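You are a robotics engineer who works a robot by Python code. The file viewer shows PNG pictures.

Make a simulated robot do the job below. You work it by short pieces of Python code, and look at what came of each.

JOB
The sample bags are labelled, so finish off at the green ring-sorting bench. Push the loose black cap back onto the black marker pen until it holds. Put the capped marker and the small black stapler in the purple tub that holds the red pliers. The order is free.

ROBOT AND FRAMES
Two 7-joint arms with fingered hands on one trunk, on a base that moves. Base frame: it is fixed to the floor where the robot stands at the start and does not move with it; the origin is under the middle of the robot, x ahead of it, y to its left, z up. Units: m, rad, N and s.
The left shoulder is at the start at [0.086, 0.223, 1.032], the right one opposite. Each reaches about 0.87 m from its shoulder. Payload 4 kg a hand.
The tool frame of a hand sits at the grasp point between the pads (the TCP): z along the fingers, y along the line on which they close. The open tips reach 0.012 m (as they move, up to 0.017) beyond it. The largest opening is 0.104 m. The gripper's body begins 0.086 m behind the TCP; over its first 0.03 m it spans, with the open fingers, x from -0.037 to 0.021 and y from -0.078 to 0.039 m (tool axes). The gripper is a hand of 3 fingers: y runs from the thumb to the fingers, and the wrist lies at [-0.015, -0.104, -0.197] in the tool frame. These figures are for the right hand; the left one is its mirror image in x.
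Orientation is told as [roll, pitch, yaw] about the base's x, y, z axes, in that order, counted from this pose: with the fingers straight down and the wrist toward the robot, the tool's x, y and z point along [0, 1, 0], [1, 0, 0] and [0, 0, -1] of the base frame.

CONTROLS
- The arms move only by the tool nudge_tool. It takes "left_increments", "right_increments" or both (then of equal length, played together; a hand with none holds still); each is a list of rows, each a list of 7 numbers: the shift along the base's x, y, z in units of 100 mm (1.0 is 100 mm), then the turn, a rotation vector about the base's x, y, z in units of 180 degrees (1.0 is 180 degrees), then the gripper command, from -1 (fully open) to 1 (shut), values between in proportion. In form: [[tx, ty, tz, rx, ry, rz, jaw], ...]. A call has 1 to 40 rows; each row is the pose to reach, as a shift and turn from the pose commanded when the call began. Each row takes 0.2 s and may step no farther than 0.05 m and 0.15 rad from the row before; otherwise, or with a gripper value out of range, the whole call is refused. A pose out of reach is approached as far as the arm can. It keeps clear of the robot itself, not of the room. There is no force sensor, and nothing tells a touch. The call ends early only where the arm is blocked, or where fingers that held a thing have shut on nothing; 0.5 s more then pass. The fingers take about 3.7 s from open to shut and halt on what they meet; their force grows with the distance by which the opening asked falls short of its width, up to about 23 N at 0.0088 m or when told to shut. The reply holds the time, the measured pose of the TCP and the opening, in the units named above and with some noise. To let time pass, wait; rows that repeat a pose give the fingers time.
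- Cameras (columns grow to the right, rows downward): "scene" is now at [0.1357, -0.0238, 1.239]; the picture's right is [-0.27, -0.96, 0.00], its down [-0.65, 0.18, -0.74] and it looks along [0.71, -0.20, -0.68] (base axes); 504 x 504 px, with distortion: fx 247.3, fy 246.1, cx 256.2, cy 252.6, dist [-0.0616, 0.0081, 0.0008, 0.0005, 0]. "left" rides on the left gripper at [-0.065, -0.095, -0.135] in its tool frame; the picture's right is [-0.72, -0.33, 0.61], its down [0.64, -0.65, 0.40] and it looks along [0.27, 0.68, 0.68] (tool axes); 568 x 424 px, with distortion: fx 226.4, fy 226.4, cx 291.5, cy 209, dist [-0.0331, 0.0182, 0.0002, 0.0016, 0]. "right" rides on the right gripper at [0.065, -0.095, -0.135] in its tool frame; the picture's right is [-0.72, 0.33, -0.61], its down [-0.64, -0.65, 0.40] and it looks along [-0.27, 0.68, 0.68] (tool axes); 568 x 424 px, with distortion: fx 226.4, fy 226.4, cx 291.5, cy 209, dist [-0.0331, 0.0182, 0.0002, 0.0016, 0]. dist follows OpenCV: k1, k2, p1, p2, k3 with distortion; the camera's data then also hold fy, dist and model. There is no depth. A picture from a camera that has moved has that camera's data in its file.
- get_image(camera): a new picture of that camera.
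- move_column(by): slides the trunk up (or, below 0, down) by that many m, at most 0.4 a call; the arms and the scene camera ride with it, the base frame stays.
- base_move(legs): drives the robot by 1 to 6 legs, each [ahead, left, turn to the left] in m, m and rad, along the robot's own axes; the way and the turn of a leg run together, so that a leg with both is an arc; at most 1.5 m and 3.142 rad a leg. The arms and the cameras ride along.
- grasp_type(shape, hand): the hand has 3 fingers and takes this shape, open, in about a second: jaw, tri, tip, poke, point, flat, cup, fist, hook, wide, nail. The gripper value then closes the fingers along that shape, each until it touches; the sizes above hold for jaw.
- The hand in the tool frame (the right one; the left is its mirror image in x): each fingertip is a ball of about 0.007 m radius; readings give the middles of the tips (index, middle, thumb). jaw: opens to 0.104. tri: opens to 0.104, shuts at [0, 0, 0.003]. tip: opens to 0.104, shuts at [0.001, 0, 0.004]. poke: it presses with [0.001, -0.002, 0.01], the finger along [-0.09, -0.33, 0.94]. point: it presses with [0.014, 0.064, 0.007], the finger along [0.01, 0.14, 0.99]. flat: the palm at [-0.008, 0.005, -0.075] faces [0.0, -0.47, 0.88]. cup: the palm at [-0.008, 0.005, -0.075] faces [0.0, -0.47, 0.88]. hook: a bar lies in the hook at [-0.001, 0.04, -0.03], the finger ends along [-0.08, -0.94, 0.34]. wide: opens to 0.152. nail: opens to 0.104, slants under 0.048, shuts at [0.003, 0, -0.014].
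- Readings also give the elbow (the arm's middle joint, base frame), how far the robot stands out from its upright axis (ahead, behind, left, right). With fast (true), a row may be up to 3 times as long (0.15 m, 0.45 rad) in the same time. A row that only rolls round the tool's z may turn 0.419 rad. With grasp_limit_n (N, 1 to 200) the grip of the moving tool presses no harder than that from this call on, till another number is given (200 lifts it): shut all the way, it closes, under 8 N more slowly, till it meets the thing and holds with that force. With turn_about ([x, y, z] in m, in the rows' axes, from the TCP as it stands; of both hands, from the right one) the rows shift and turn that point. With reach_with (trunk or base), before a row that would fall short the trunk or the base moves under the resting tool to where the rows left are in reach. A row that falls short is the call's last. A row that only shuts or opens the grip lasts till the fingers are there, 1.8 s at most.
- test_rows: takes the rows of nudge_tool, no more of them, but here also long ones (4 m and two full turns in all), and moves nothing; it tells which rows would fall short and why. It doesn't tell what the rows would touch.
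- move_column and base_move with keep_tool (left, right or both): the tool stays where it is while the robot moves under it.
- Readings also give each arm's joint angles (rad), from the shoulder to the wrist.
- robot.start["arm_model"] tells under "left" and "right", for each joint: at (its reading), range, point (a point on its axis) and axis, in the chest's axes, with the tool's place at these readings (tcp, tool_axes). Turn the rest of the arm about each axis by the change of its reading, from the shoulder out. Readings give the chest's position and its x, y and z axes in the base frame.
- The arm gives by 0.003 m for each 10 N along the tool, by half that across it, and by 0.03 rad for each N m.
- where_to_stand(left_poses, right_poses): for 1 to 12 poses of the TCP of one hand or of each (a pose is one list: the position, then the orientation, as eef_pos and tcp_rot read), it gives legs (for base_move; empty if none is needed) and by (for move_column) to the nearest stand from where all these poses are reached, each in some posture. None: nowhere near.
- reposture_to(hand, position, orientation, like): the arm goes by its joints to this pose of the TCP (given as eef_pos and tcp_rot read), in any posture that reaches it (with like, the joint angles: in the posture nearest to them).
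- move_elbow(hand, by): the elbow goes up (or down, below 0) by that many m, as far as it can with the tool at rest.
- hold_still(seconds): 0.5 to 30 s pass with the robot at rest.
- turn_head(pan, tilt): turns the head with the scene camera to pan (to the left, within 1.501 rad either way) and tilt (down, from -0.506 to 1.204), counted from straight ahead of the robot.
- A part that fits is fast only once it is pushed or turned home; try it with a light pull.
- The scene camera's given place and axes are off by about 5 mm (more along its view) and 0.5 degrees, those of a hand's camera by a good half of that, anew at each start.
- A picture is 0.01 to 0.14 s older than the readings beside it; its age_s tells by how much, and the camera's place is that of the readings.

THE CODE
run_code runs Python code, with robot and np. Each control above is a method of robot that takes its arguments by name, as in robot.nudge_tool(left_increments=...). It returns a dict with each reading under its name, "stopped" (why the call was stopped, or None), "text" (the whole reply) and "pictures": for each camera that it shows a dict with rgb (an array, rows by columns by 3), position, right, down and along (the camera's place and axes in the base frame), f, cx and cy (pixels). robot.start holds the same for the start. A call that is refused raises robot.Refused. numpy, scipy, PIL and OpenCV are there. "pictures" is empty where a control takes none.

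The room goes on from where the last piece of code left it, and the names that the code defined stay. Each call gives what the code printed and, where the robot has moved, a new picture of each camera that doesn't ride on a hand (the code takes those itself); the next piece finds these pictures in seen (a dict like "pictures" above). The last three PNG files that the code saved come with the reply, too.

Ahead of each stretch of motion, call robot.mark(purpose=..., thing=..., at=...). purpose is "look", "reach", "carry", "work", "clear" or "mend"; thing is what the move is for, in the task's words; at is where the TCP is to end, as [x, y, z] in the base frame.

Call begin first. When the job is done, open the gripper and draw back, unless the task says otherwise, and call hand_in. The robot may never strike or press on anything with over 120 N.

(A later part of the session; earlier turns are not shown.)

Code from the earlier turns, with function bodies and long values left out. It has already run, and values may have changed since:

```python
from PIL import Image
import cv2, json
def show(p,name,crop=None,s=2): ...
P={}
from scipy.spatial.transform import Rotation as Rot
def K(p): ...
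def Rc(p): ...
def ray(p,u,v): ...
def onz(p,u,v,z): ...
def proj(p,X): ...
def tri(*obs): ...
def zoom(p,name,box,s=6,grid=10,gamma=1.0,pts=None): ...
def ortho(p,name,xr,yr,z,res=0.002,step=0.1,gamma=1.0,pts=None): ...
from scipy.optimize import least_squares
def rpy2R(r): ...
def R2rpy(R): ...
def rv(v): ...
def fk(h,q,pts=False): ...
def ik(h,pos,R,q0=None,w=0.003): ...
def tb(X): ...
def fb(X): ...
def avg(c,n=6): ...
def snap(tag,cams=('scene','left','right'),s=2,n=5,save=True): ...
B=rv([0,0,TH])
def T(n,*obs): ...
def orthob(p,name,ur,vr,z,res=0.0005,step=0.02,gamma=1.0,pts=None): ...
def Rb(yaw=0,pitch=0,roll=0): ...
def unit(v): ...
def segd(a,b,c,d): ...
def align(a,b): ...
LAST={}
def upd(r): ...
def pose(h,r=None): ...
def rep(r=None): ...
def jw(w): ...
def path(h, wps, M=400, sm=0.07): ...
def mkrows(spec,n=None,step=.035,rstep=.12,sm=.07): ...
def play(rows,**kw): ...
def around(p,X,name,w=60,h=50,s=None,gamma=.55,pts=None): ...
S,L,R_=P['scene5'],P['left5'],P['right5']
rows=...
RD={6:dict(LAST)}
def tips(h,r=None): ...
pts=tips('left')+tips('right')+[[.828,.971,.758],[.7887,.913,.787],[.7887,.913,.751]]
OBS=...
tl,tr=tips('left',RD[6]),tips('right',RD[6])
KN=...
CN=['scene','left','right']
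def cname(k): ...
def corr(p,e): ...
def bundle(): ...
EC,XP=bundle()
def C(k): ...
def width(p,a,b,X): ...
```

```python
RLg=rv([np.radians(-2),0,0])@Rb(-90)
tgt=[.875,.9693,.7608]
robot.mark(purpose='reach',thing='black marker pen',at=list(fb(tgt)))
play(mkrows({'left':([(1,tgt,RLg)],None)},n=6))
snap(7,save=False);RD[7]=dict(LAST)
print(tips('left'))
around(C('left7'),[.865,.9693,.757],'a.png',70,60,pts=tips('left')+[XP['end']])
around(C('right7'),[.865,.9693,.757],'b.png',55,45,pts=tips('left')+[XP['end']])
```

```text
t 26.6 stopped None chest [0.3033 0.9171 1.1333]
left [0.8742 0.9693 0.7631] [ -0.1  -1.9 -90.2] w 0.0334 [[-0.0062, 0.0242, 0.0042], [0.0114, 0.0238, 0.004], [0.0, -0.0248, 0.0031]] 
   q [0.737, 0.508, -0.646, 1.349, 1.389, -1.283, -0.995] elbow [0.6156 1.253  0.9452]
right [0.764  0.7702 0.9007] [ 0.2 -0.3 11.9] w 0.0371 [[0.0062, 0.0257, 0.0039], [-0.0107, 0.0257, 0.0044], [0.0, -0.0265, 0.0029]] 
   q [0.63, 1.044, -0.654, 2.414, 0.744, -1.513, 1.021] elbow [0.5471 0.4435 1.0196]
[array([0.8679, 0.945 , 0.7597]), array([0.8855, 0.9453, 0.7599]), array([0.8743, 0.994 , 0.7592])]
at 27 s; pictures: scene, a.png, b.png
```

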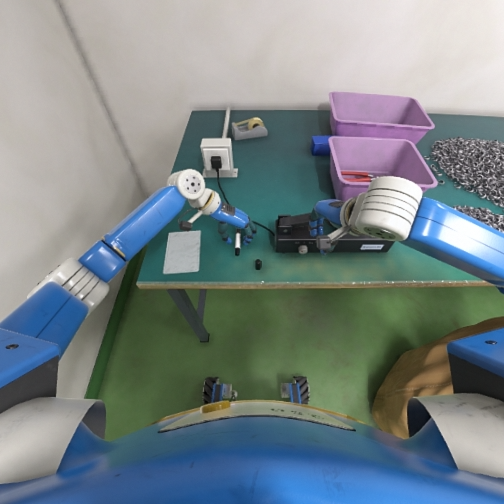

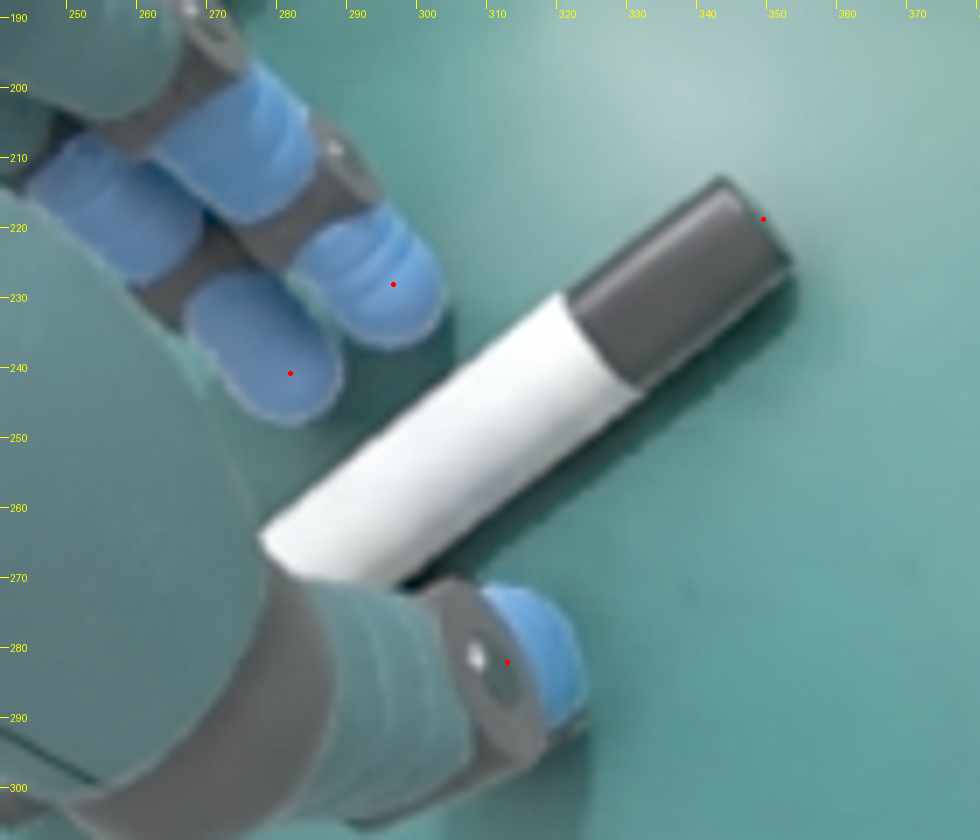

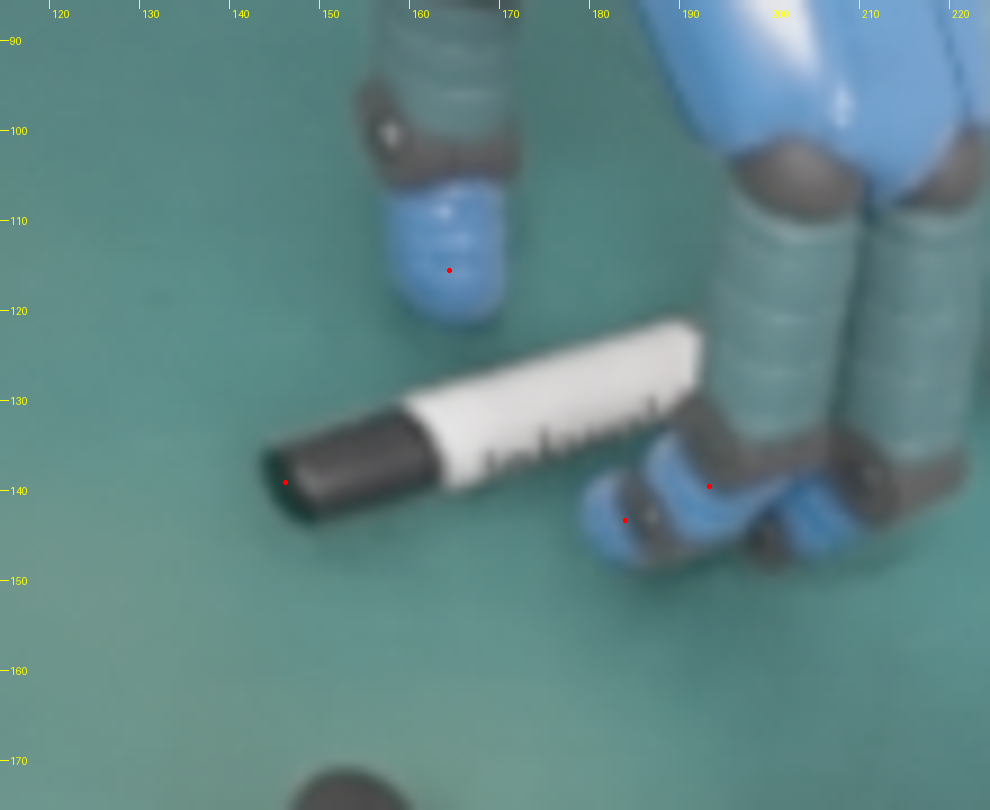

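```python
for k in (6,7):
    r=RD[k]
    for h in ('left','right'):
        p,R=fk(h,r[h+'_joint angles']);A=np.array(r['chest axes']).T
        print(k,h,p,tb(A@p+r['chest position']),pose(h,r)[0])
    print(r['chest axes'],r['robot x, y, heading'],r['trunk travel left (down, up)'],tb(P['left%d'%k]['position']),tb(P['right%d'%k]['position']),tb(P['scene%d'%k]['position']))
def shift(a,b,box,d=(0,0)):
    g=lambda p:cv2.cvtColor(p['rgb'],cv2.COLOR_RGB2GRAY).astype(np.float32)
    t=g(a)[box[1]:box[3],box[0]:box[2]];W=np.array([[1,0,box[0]+d[0]],[0,1,box[1]+d[1]]],np.float32)
    cc,W=cv2.findTransformECC(t,g(b),W,cv2.MOTION_TRANSLATION,(3,100,1e-5),None,1);return W[:,2]-box[:2],round(cc,3)
print('right static',shift(P['right6'],P['right7'],(135,165,170,200)),'scene static',shift(P['scene6'],P['scene7'],(200,110,280,180)))
print('fingers',shift(P['left6'],P['left7'],(262,195,304,236)),'thumb',shift(P['left6'],P['left7'],(290,276,320,298)))
im=Image.new('RGB',(1080,1000))
for i,k in enumerate((6,7)):
    zoom(P['left%d'%k],'t.png',(262,195,329,305),s=8,gamma=.6);im.paste(Image.open('t.png'),(540*i,0))
im.save('a.png')
import os;os.remove('t.png')
```

```text
6 left [ 0.5693  0.0547 -0.3309] [0.8724 0.9726 0.7999] [0.8748 0.9714 0.7986]
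6 right [ 0.459  -0.145  -0.2282] [0.7622 0.7729 0.9027] [0.7651 0.771  0.9017]
[[0.912, -0.4103, -0.0024], [0.4103, 0.912, 0.0004], [0.0021, -0.0014, 1.0]] [0.6512, 0.71, -0.421] [-0.548, 0.392] [0.8085 1.0664 0.9337] [0.6567 0.8146 1.0344] [0.4296 0.9175 1.3308]
7 left [ 0.5691  0.0526 -0.3671] [0.8719 0.9695 0.7655] [0.8742 0.9693 0.7631]
7 right [ 0.4588 -0.1456 -0.2288] [0.7617 0.7712 0.9038] [0.764  0.7702 0.9007]
[[0.912, -0.4103, -0.0013], [0.4103, 0.912, 0.0006], [0.001, -0.0011, 1.0]] [0.6512, 0.71, -0.421] [-0.548, 0.392] [0.8091 1.0693 0.8959] [0.6561 0.8139 1.0343] [0.4283 0.9173 1.3311]
right static (array([ 0.2463, -0.5807]), 0.996) scene static (array([0.0103, 0.2649]), 0.925)
fingers (array([ 0.1343, -0.3531]), 0.786) thumb (array([-0.273 , -0.1715]), 0.841)
at 27 s; pictures: a.png
```

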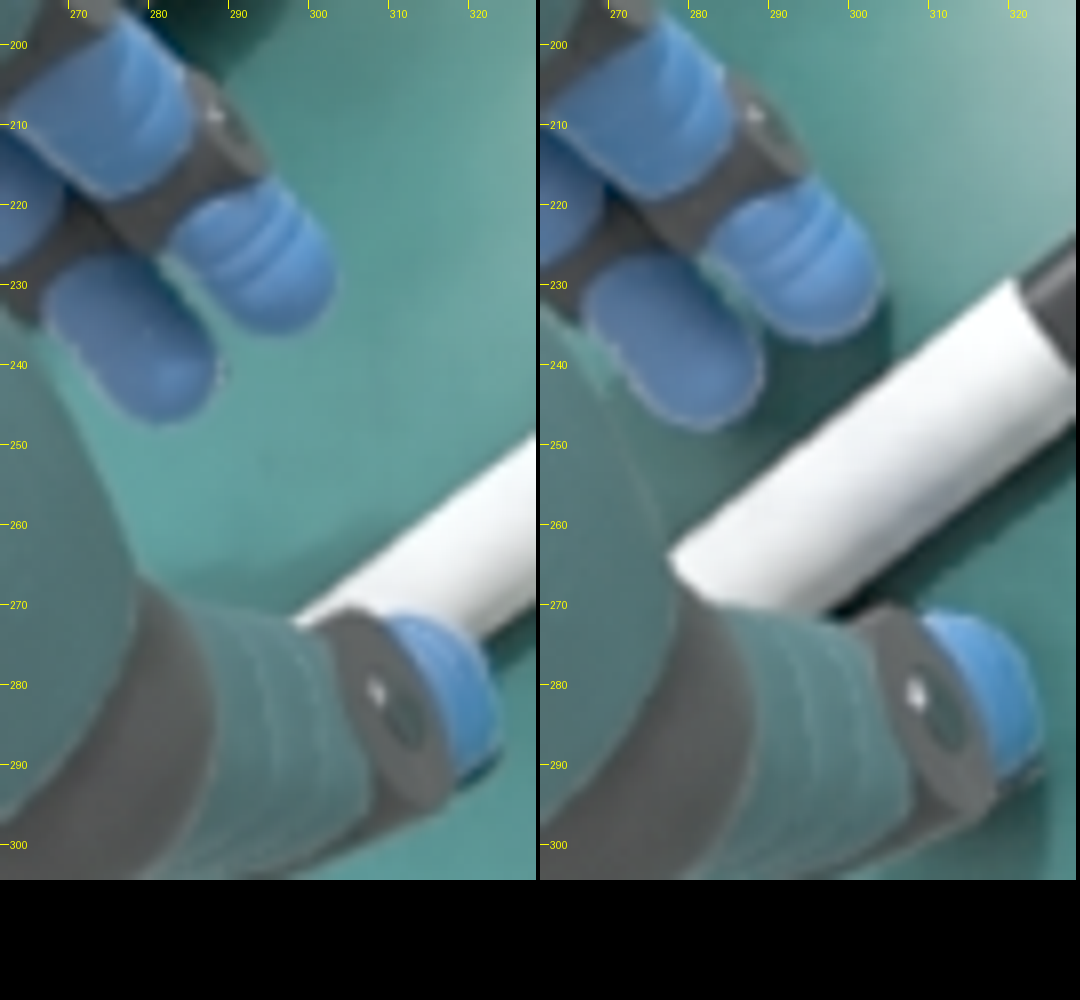

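```python
def row(d=(0,0,0),r=(0,0,0),j=1.): return [*map(float,fb(d)*10),*map(float,fb(r)/np.pi),float(j)]
play({'left_increments':[row((0,0,.002)),row((0,0,.002)),row((0,0,.002))]})
snap(8,save=False);RD[8]=dict(LAST)
print(tips('left'))
around(C('left8'),[.865,.9693,.757],'a.png',70,60,pts=tips('left')+[XP['end']])
around(C('right8'),[.885,.9693,.757],'b.png',60,45,pts=tips('left')+[XP['end'],XP['tip']])
print([robot.get_image(camera='left')['pictures']['left']['position'] for _ in range(3)])
```

```text
t 27.6 stopped None chest [0.3039 0.9181 1.1333]
left [0.8744 0.9699 0.7634] [ -0.2  -1.9 -90.2] w 0.0105 [[-0.0059, 0.0095, 0.0044], [0.0116, 0.0125, 0.0034], [-0.0001, -0.0151, 0.0046]] 
   q [0.738, 0.508, -0.646, 1.349, 1.389, -1.285, -0.993] elbow [0.6149 1.2511 0.9446]
right [0.764  0.771  0.9008] [ 0.2 -0.2 11.9] w 0.0371 [[0.0062, 0.0257, 0.0039], [-0.0107, 0.0257, 0.0044], [0.0, -0.0265, 0.0029]] 
   q [0.63, 1.044, -0.654, 2.412, 0.744, -1.513, 1.021] elbow [0.5499 0.4449 1.019 ]
[array([0.8685, 0.9603, 0.7593]), array([0.886 , 0.9573, 0.7604]), array([0.8744, 0.9849, 0.7583])]
[array([1.1776, 0.6437, 0.8946]), array([1.1776, 0.6437, 0.8946]), array([1.1776, 0.6437, 0.8946])]
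at 28 s; pictures: scene, a.png, b.png
```

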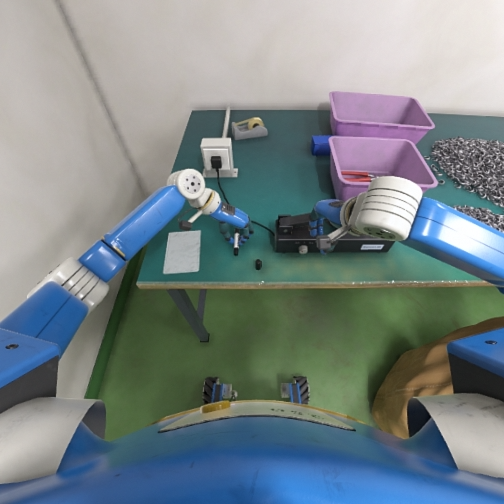

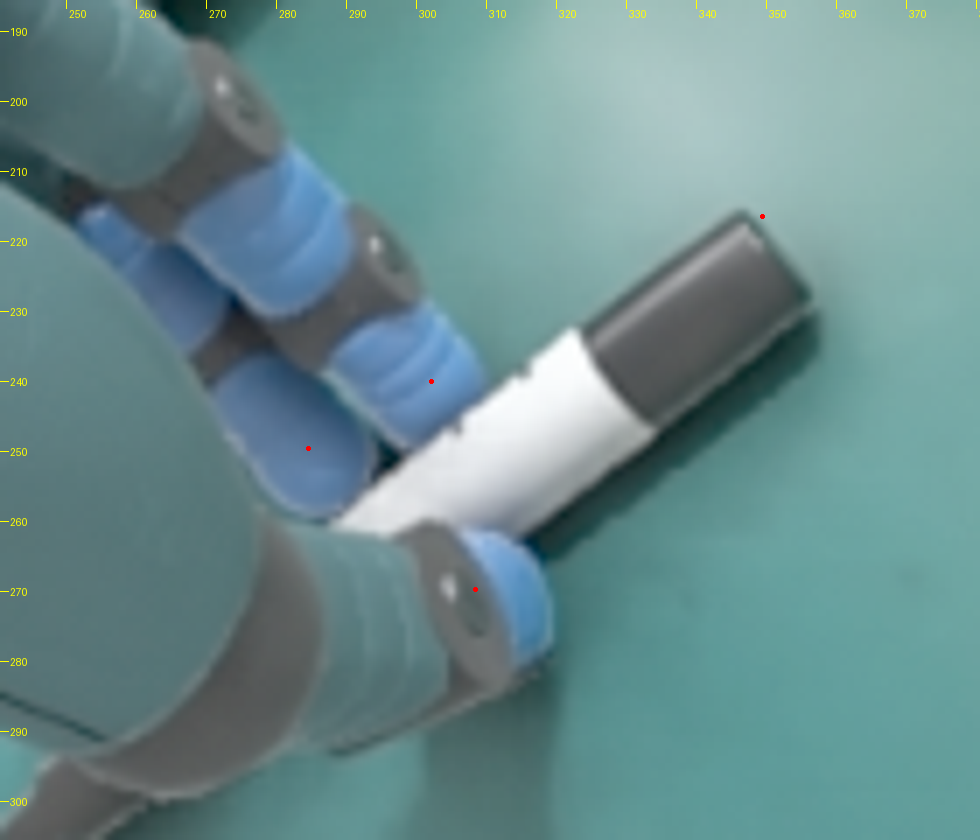

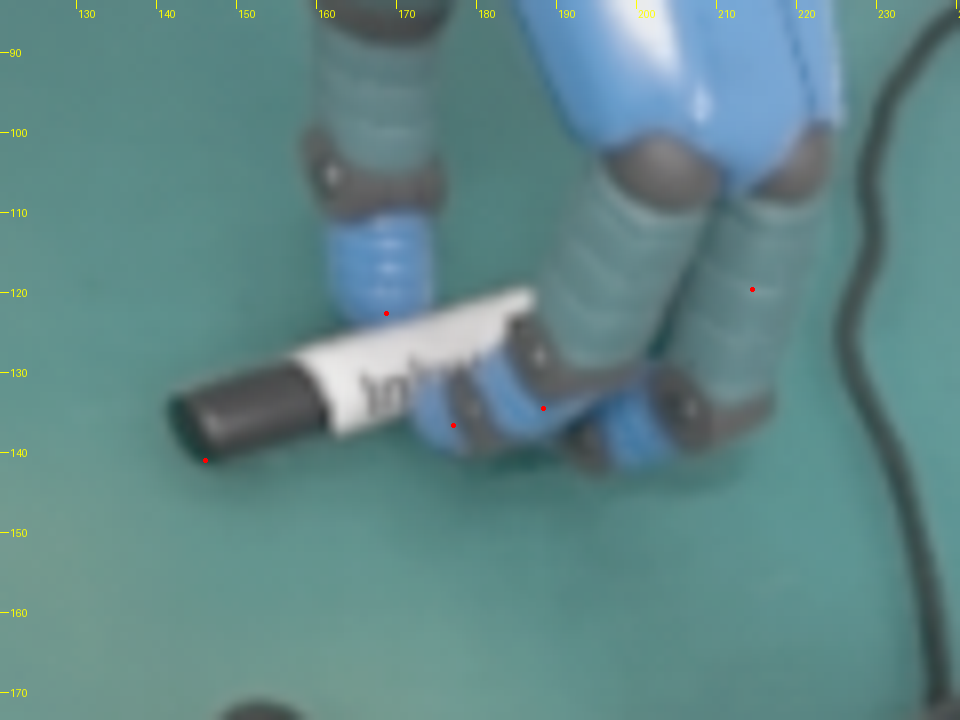

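```python
robot.mark(purpose='carry',thing='black marker pen',at=list(fb([.875,.97,.795])))
play({'left_increments':[row((0,0,z)) for z in (.003,.009,.017,.026,.032)]})
snap(9,save=False);RD[9]=dict(LAST)
print(tips('left'))
around(C('left9'),[.865,.9693,.79],'a.png',70,60,pts=tips('left'))
around(C('right9'),[.885,.9693,.785],'b.png',60,45,pts=tips('left'))
around(C('scene9'),[.885,.9693,.785],'c.png',40,40)
```

```text
t 29.1 stopped None chest [0.3044 0.9175 1.133 ]
left [0.8729 0.9695 0.7946] [ -0.3  -2.  -90.2] w 0.0003 [[-0.0059, 0.0049, 0.0039], [0.011, 0.0026, 0.0041], [0.0001, -0.0057, 0.003]] 
   q [0.763, 0.532, -0.625, 1.407, 1.405, -1.326, -0.935] elbow [0.6205 1.2569 0.9532]
right [0.7643 0.7706 0.9006] [ 0.2 -0.2 11.9] w 0.0371 [[0.0062, 0.0257, 0.0039], [-0.0107, 0.0257, 0.0044], [0.0, -0.0265, 0.0029]] 
   q [0.63, 1.044, -0.654, 2.414, 0.744, -1.513, 1.021] elbow [0.5499 0.4449 1.019 ]
[array([0.867 , 0.9645, 0.7909]), array([0.8839, 0.9667, 0.7905]), array([0.873 , 0.9751, 0.7914])]
at 29 s; pictures: scene, a.png, b.png, c.png
```

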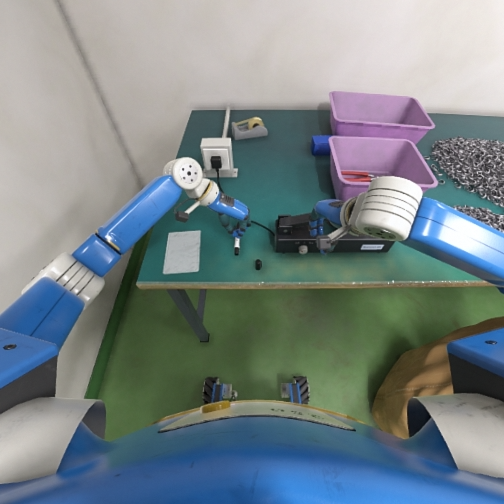

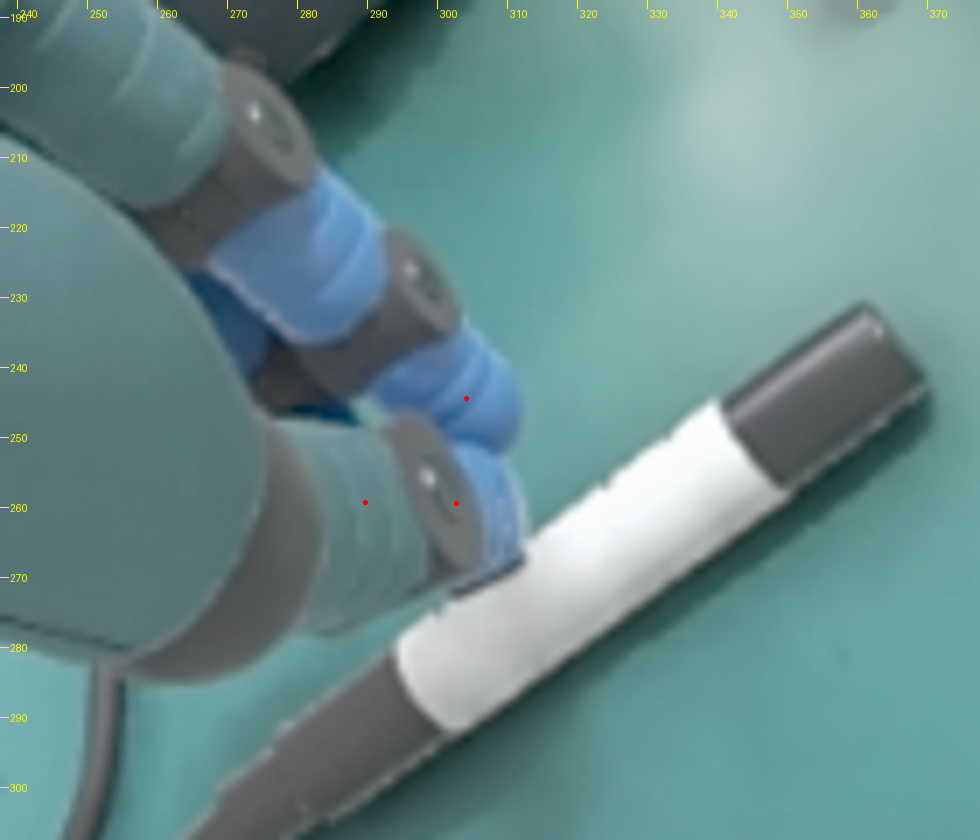

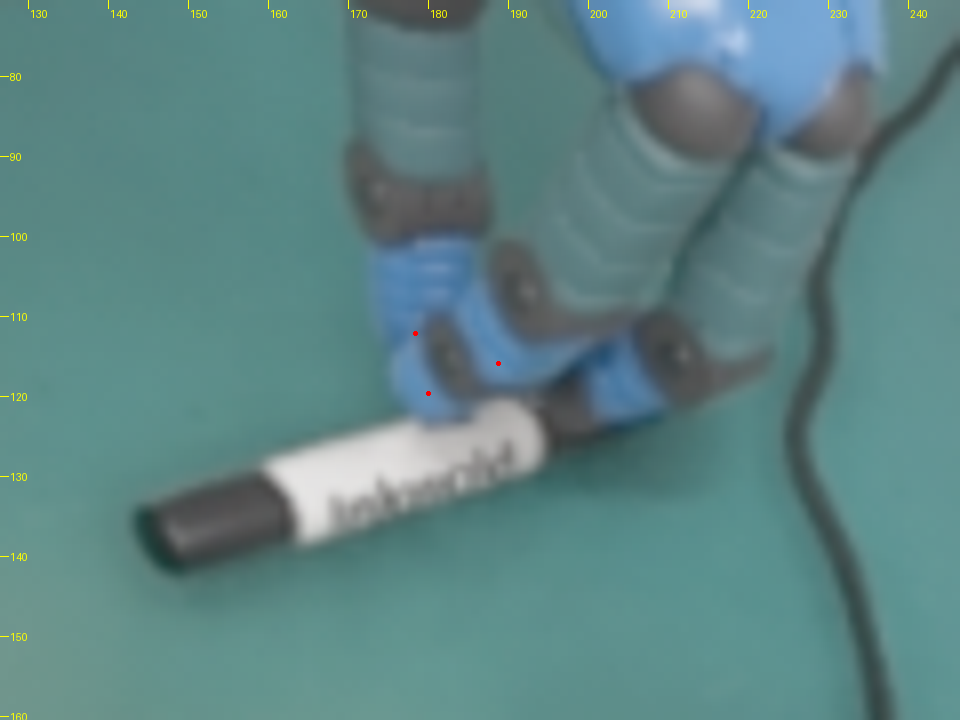

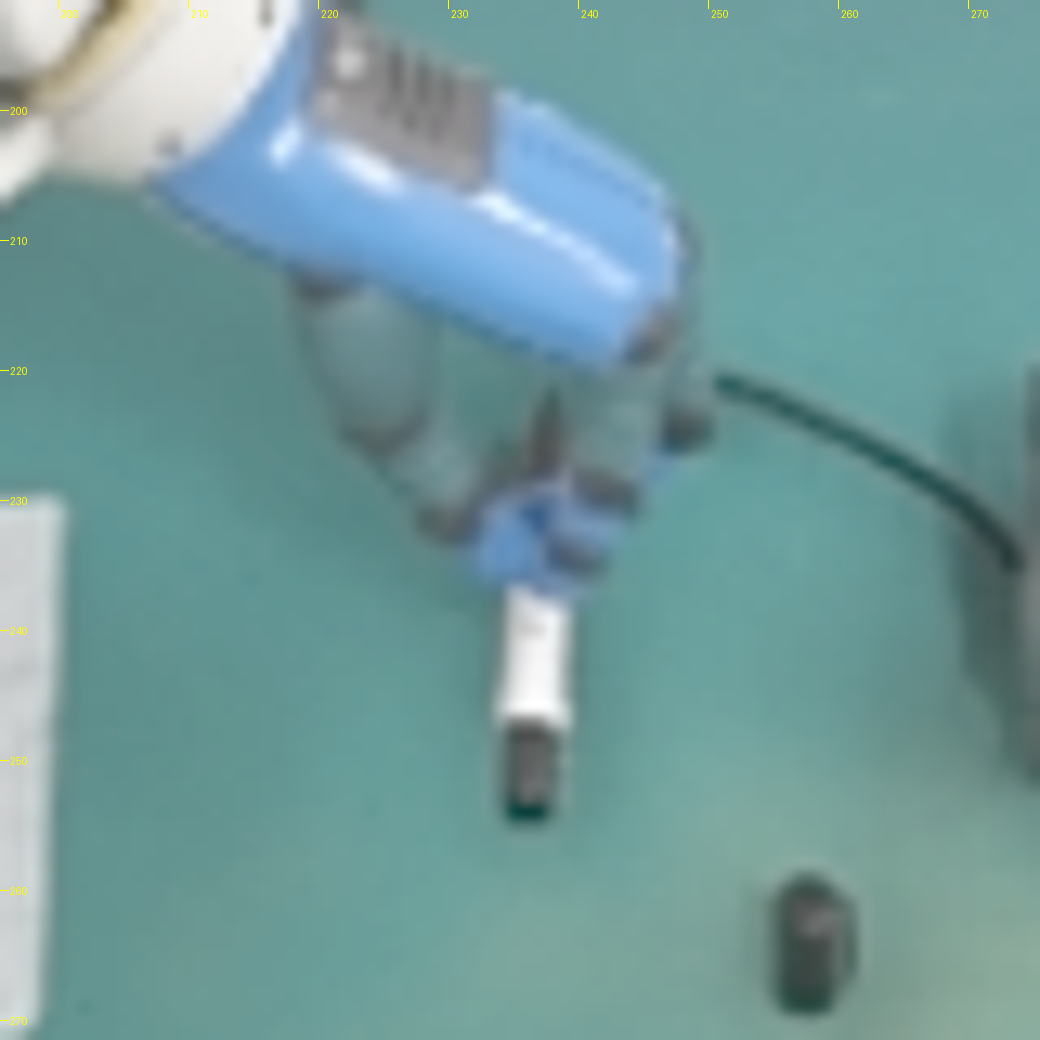

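```python
robot.mark(purpose='mend',thing='black marker pen',at=list(fb([.875,.971,.75])))
upd(robot.grasp_type(shape='nail',hand='left'));rep()
play({'left_increments':[row(j=jw(.026)),row(j=jw(.026))]})
snap(10,save=False);RD[10]=dict(LAST)
print(tips('left'))
around(C('left10'),[.865,.9693,.79],'a.png',85,70,pts=tips('left'))
around(C('right10'),[.885,.9693,.795],'b.png',60,50,pts=tips('left'))
around(C('scene10'),[.885,.9693,.795],'c.png',40,40)
```

```text
t 30.0 stopped None chest [0.3043 0.9174 1.133 ]
left [0.8727 0.9693 0.7943] [ -0.3  -2.  -90.2] w 0.0923 [[-0.0016, 0.0562, 0.0031], [0.0097, -0.0055, -0.045], [0.0008, -0.0551, 0.0034]] 
   q [0.763, 0.532, -0.625, 1.407, 1.405, -1.326, -0.937] elbow [0.6205 1.2569 0.9532]
right [0.7643 0.7707 0.9006] [ 0.2 -0.2 11.9] w 0.0371 [[0.0062, 0.0257, 0.0039], [-0.0107, 0.0257, 0.0044], [0.0, -0.0265, 0.0029]] 
   q [0.63, 1.044, -0.654, 2.414, 0.744, -1.513, 1.021] elbow [0.5499 0.4449 1.019 ]
t 32.2 stopped None chest [0.3043 0.9174 1.133 ]
left [0.8728 0.9693 0.7942] [ -0.3  -2.  -90.2] w 0.0272 [[-0.0013, 0.0201, -0.0138], [0.0082, -0.0041, -0.0469], [-0.0016, -0.0211, -0.0152]] 
   q [0.763, 0.532, -0.625, 1.407, 1.405, -1.326, -0.937] elbow [0.6205 1.2569 0.9532]
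right [0.7643 0.7707 0.9006] [ 0.2 -0.2 11.9] w 0.0371 [[0.0062, 0.0257, 0.0039], [-0.0107, 0.0257, 0.0044], [0.0, -0.0265, 0.0029]] 
   q [0.63, 1.044, -0.654, 2.414, 0.744, -1.513, 1.021] elbow [0.5499 0.4449 1.019 ]
[array([0.8715, 0.9497, 0.8087]), array([0.8812, 0.975 , 0.8409]), array([0.8713, 0.9909, 0.8087])]
at 32 s; pictures: scene, a.png, b.png, c.png
```

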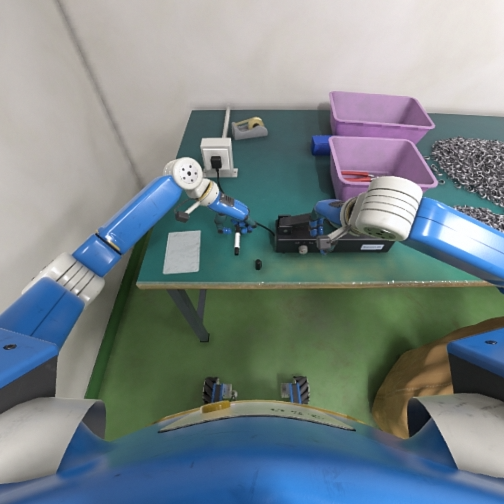

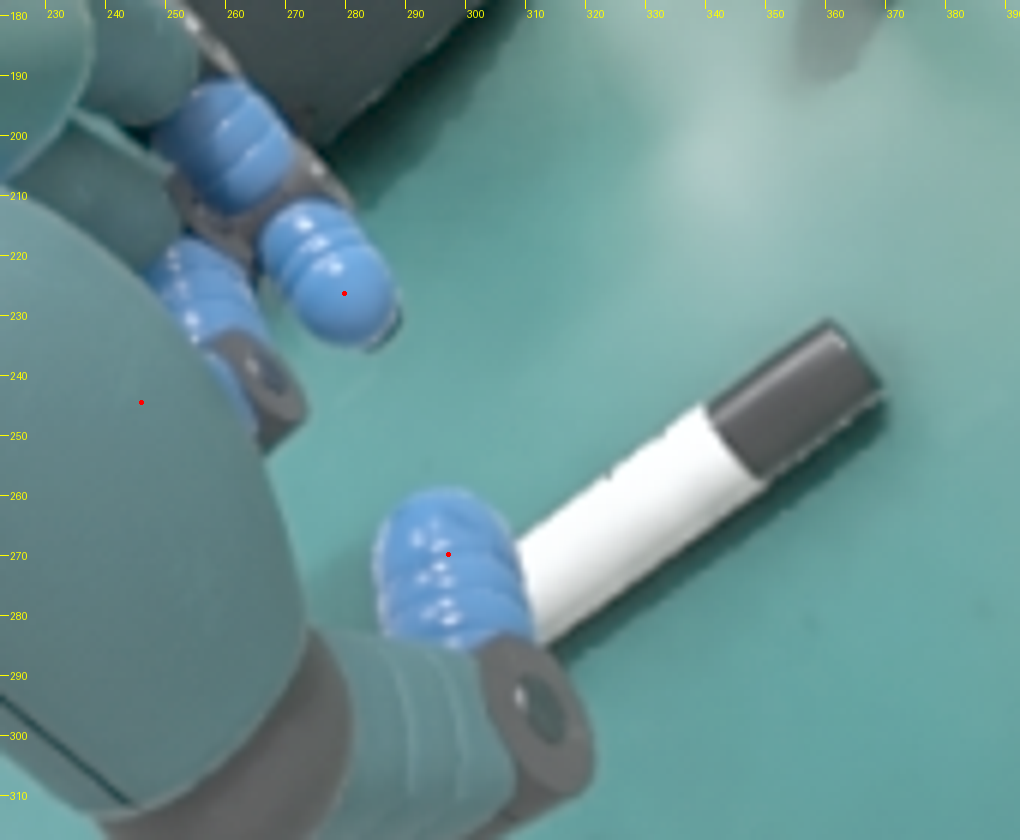

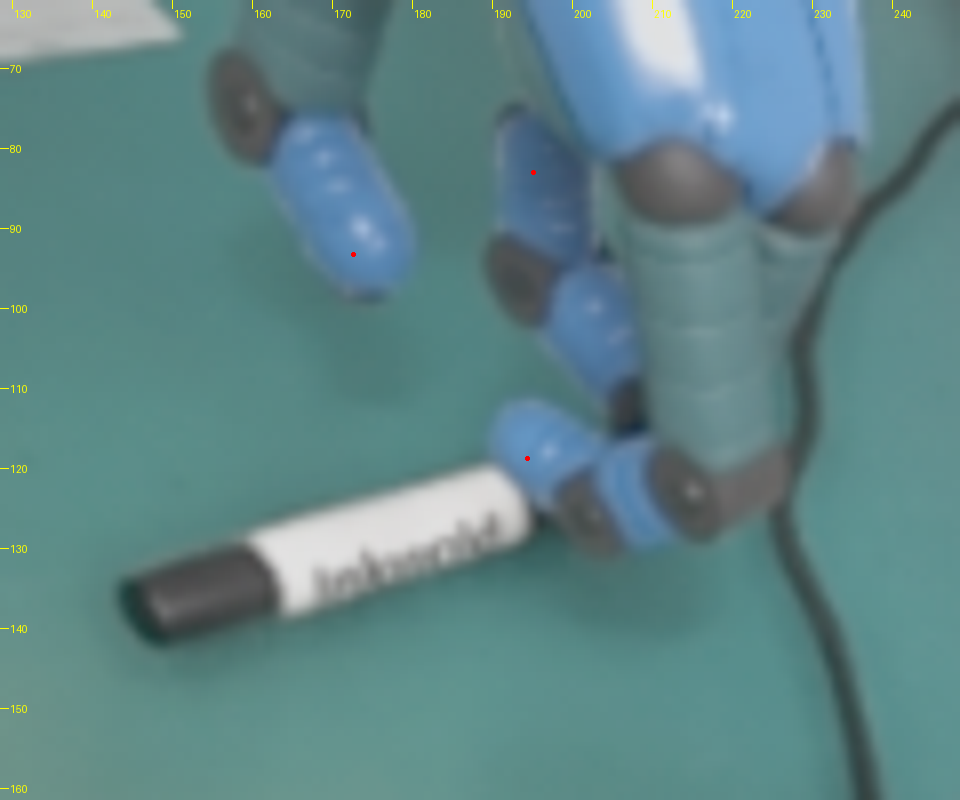

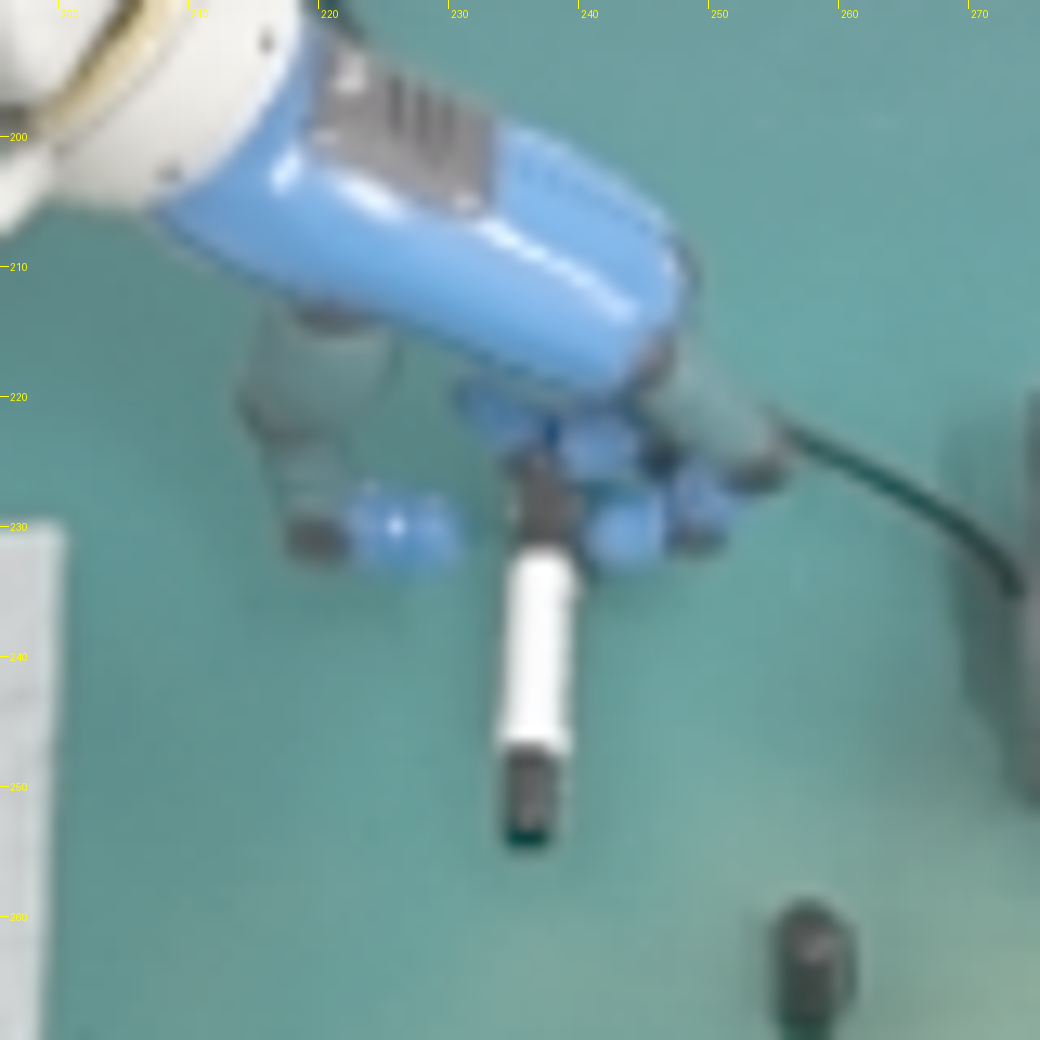

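```python
def meanpose(keys):
    q=dict(C(keys[-1]))
    for k in ('position','right','down','along'): q[k]=np.mean([C(x)[k] for x in keys],0)
    return q
for k in range(6,11): print(k,tb(P['right%d'%k]['position']),P['right%d'%k]['along'],shift(P['right6'],P['right%d'%k],(135,165,170,200)),tb(P['left%d'%k]['position']))
Rm=meanpose(['right%d'%k for k in range(6,11)])
CAM={'left':([-.065,-.095,-.135],),'right':([.065,-.095,-.135],)}
# mean camera mount in the tool frame
MT={}
for h in ('left','right'):
    a=[];b=[]
    for k in RD:
        p,R=pose(h,RD[k]);c=C(h+str(k));a.append(R.T@(tb(c['position'])-p));b.append(R.T@B.T@Rc(c))
    MT[h]=(np.mean(a,0),Rot.from_matrix(b).mean().as_matrix());print(h,MT[h][0],np.std(a,0),np.std([Rot.from_matrix(x@MT[h][1].T).as_rotvec() for x in b],0))
def H(h,k):
    p,R=pose(h,RD[k]);q=dict(P[h+str(k)]);q['position']=fb(p+R@MT[h][0]);q['right'],q['down'],q['along']=(B@R@MT[h][1]).T;return q
T('end6',(H('left',6),365.8,232),(Rm,146.3,139.3))
T('end7',(H('left',7),348.5,218.8),(Rm,146.3,139.3))
T('end8',(H('left',8),351.6,221.9),(Rm,144.2,137.0))
T('end10',(H('left',10),365.2,235.8),(Rm,145.9,137.7))
for uv in [(365.2,235.8),(345.3,251),(298.5,286)]: print(tb(onz(H('left',9),*uv,.757)))
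print(proj(Rm,[fb(x) for x in tips('left',RD[7])]),proj(Rm,[fb(x) for x in tips('left',RD[10])]))
```

```text
6 [0.6567 0.8146 1.0344] [ 0.6135 -0.4084 -0.676 ] (array([0., 0.]), 1.0) [0.8085 1.0664 0.9337]
7 [0.6561 0.8139 1.0343] [ 0.6142 -0.4083 -0.6753] (array([ 0.2463, -0.5807]), 0.996) [0.8091 1.0693 0.8959]
8 [0.6579 0.8158 1.0346] [ 0.6144 -0.4073 -0.6758] (array([ 0.1911, -0.3476]), 0.997) [0.8106 1.0696 0.8946]
9 [0.6583 0.8154 1.0345] [ 0.6142 -0.4072 -0.676 ] (array([-0.2192, -0.5478]), 0.996) [0.8093 1.0689 0.9252]
10 [0.6582 0.8155 1.0345] [ 0.6143 -0.4071 -0.676 ] (array([-0.1387, -0.5474]), 0.996) [0.8092 1.0688 0.9249]
left [-0.0643 -0.095  -0.135 ] [0.0007 0.0003 0.0009] [0.0012 0.0016 0.0008]
right [ 0.0653 -0.0947 -0.1368] [0.0004 0.0011 0.0005] [0.0003 0.0006 0.0003]
end6 [0.8282 0.97   0.758 ] [array([ 0.1, -0. ]), array([ 0.1, -0. ])]
end7 [0.8283 0.9702 0.7577] [array([ 0.1, -0. ]), array([ 0., -0.])]
end8 [0.8282 0.9742 0.7575] [array([-0.1,  0. ]), array([-0.1,  0. ])]
end10 [0.8281 0.9717 0.7591] [array([-0.5,  0.1]), array([-0.3,  0. ])]
[0.8282 0.9706 0.757 ]
[0.8492 0.9708 0.757 ]
[0.9034 0.9708 0.757 ]
[[183.994  144.3615]
 [193.312  140.5745]
 [164.4111 116.5997]] [[194.5954 118.2994]
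 [195.2838  82.5185]
 [172.8921  92.8157]]
at 32 s; pictures: none, as the robot has not moved
```

```python
robot.mark(purpose='mend',thing='black marker pen',at=list(fb([.879,.970,.742])))
D=np.array([.006,.0008,-.0525])
rows=[row(D*s,j=jw(.026)) for s in (.12,.35,.6,.8,.93,1,1)]+[row(D),row(D),row(D)]
play({'left_increments':rows},grasp_limit_n=5)
def look(k,X,pts=None,wl=(85,70),wr=(60,50),ws=(40,40)):
    snap(k,save=False);RD[k]=dict(LAST)
    around(H('left',k),X,'a.png',*wl,pts=pts);around(H('right',k),X,'b.png',*wr,pts=pts);around(C('scene%d'%k),X,'c.png',*ws,pts=pts)
print(tips('left'))
look(11,[.875,.97,.76],tips('left'))
```

```text
t 35.7 stopped None chest [0.3034 0.9178 1.132 ]
left [0.8809 0.9698 0.7432] [ -0.2  -2.  -90.2] w 0.0086 [[-0.0027, 0.0091, -0.0148], [0.0095, -0.0042, -0.0544], [-0.0032, -0.0143, -0.0157]] 
   q [0.735, 0.478, -0.649, 1.274, 1.388, -1.262, -1.054] elbow [0.6173 1.243  0.9398]
right [0.7639 0.7708 0.9009] [ 0.2 -0.3 11.9] w 0.0371 [[0.0062, 0.0257, 0.0039], [-0.0107, 0.0257, 0.0044], [0.0, -0.0265, 0.0029]] 
   q [0.63, 1.044, -0.654, 2.412, 0.744, -1.513, 1.021] elbow [0.5499 0.4449 1.019 ]
[array([0.8782, 0.9612, 0.7583]), array([0.8906, 0.9758, 0.7974]), array([0.8778, 0.9846, 0.7584])]
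at 36 s; pictures: scene, a.png, b.png, c.png
```

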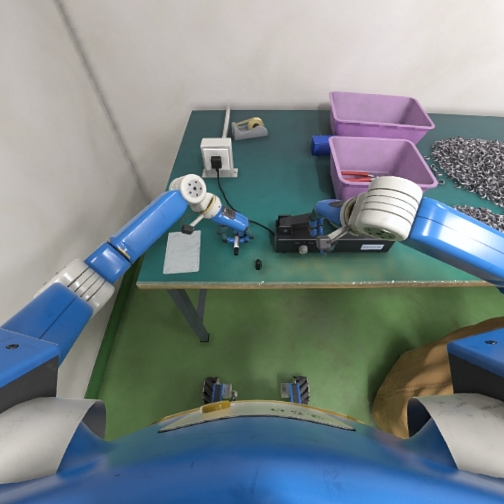

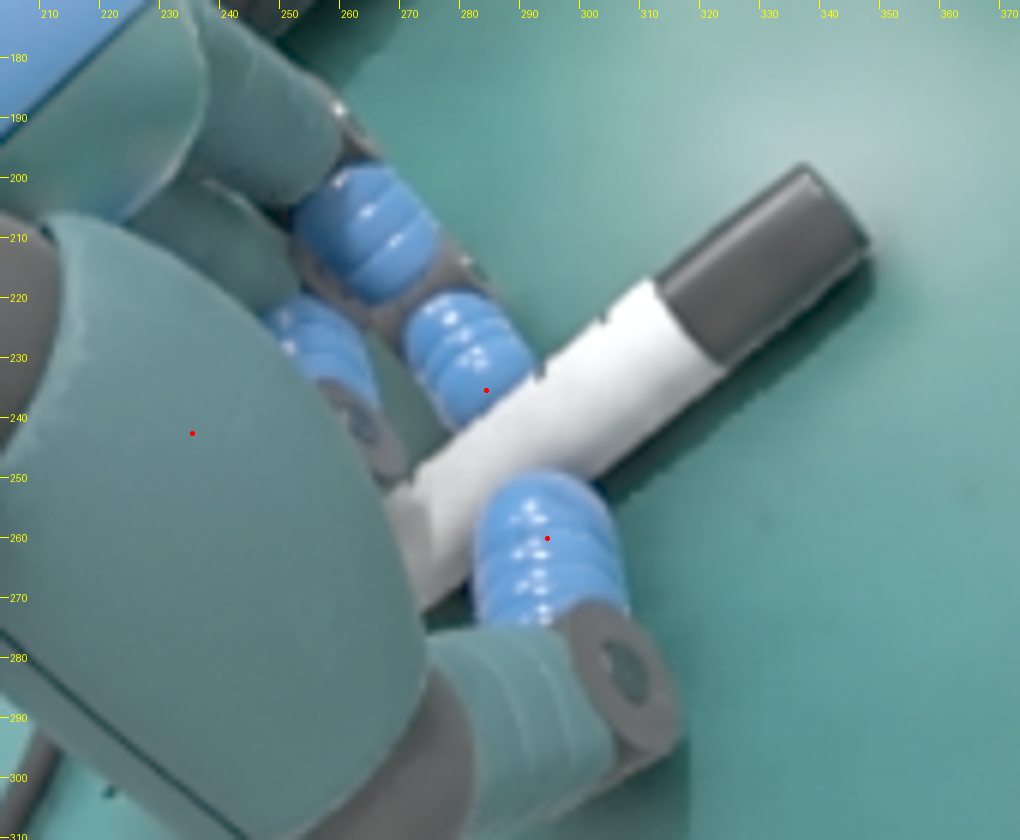

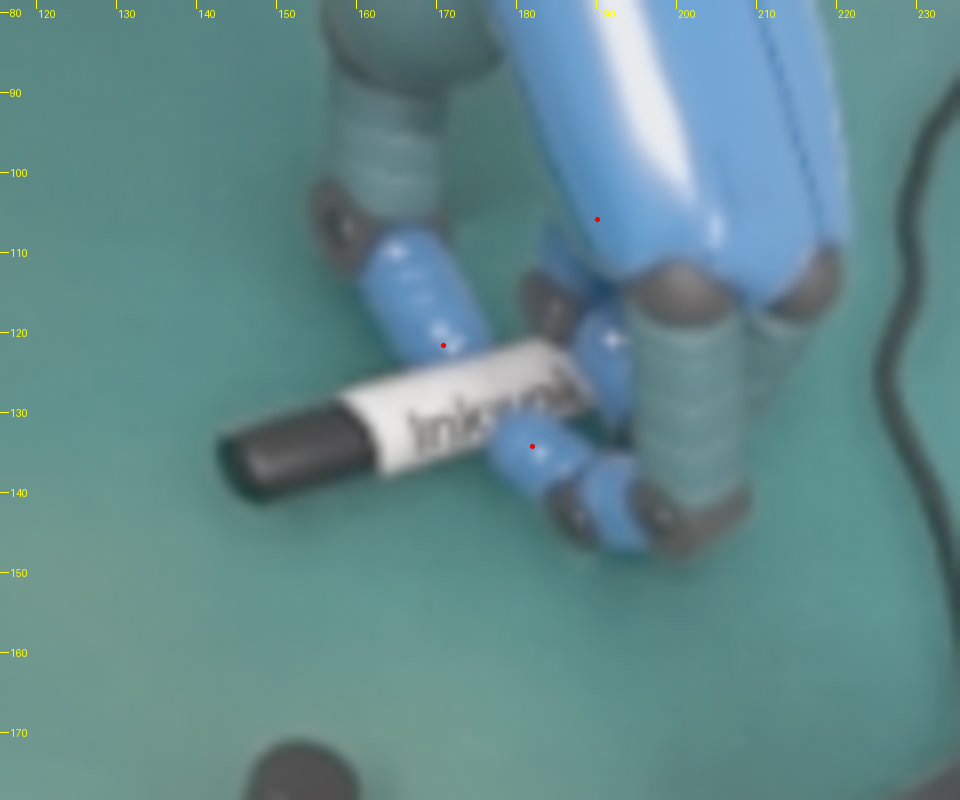

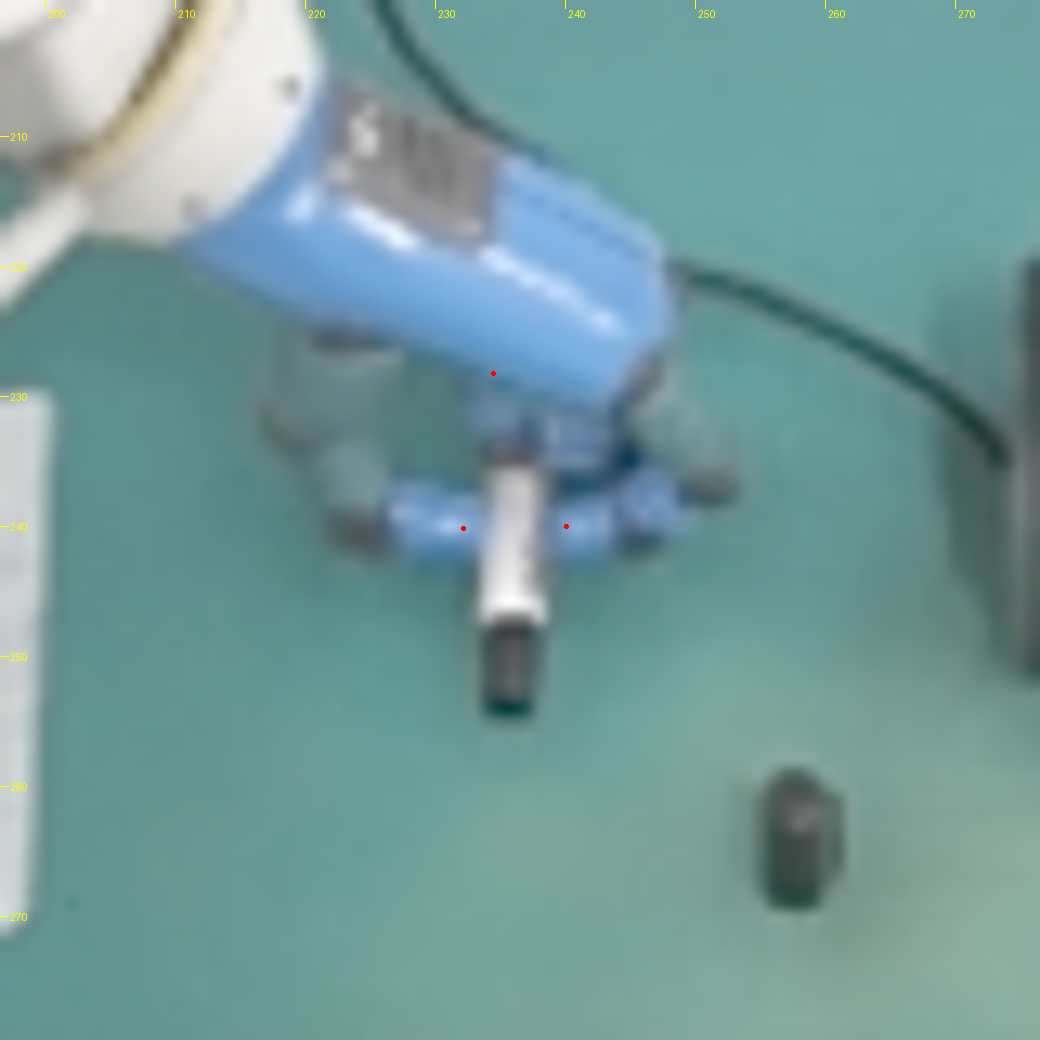

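```python
robot.mark(purpose='carry',thing='black marker pen',at=list(fb([.88,.97,.79])))
play({'left_increments':[row((0,0,z)) for z in (.008,.016,.024,.032,.040,.048)]})
print(tips('left'))
look(12,[.875,.97,.80],tips('left'))
```

```text
t 37.3 stopped None chest [0.3049 0.9174 1.1315]
left [0.8778 0.9693 0.791 ] [ -0.3  -2.  -90.2] w 0.008 [[-0.0026, 0.0104, -0.0126], [0.0089, -0.0027, -0.0571], [-0.0034, -0.0142, -0.0155]] 
   q [0.766, 0.522, -0.62, 1.381, 1.401, -1.326, -0.955] elbow [0.6222 1.2534 0.9533]
right [0.7643 0.7706 0.9006] [ 0.2 -0.2 11.9] w 0.0371 [[0.0062, 0.0257, 0.0039], [-0.0107, 0.0257, 0.0044], [0.0, -0.0265, 0.0029]] 
   q [0.63, 1.044, -0.654, 2.414, 0.744, -1.513, 1.021] elbow [0.5499 0.4449 1.019 ]
[array([0.8752, 0.9593, 0.804 ]), array([0.887 , 0.9739, 0.8479]), array([0.8745, 0.984 , 0.806 ])]
at 37 s; pictures: scene, a.png, b.png, c.png
```

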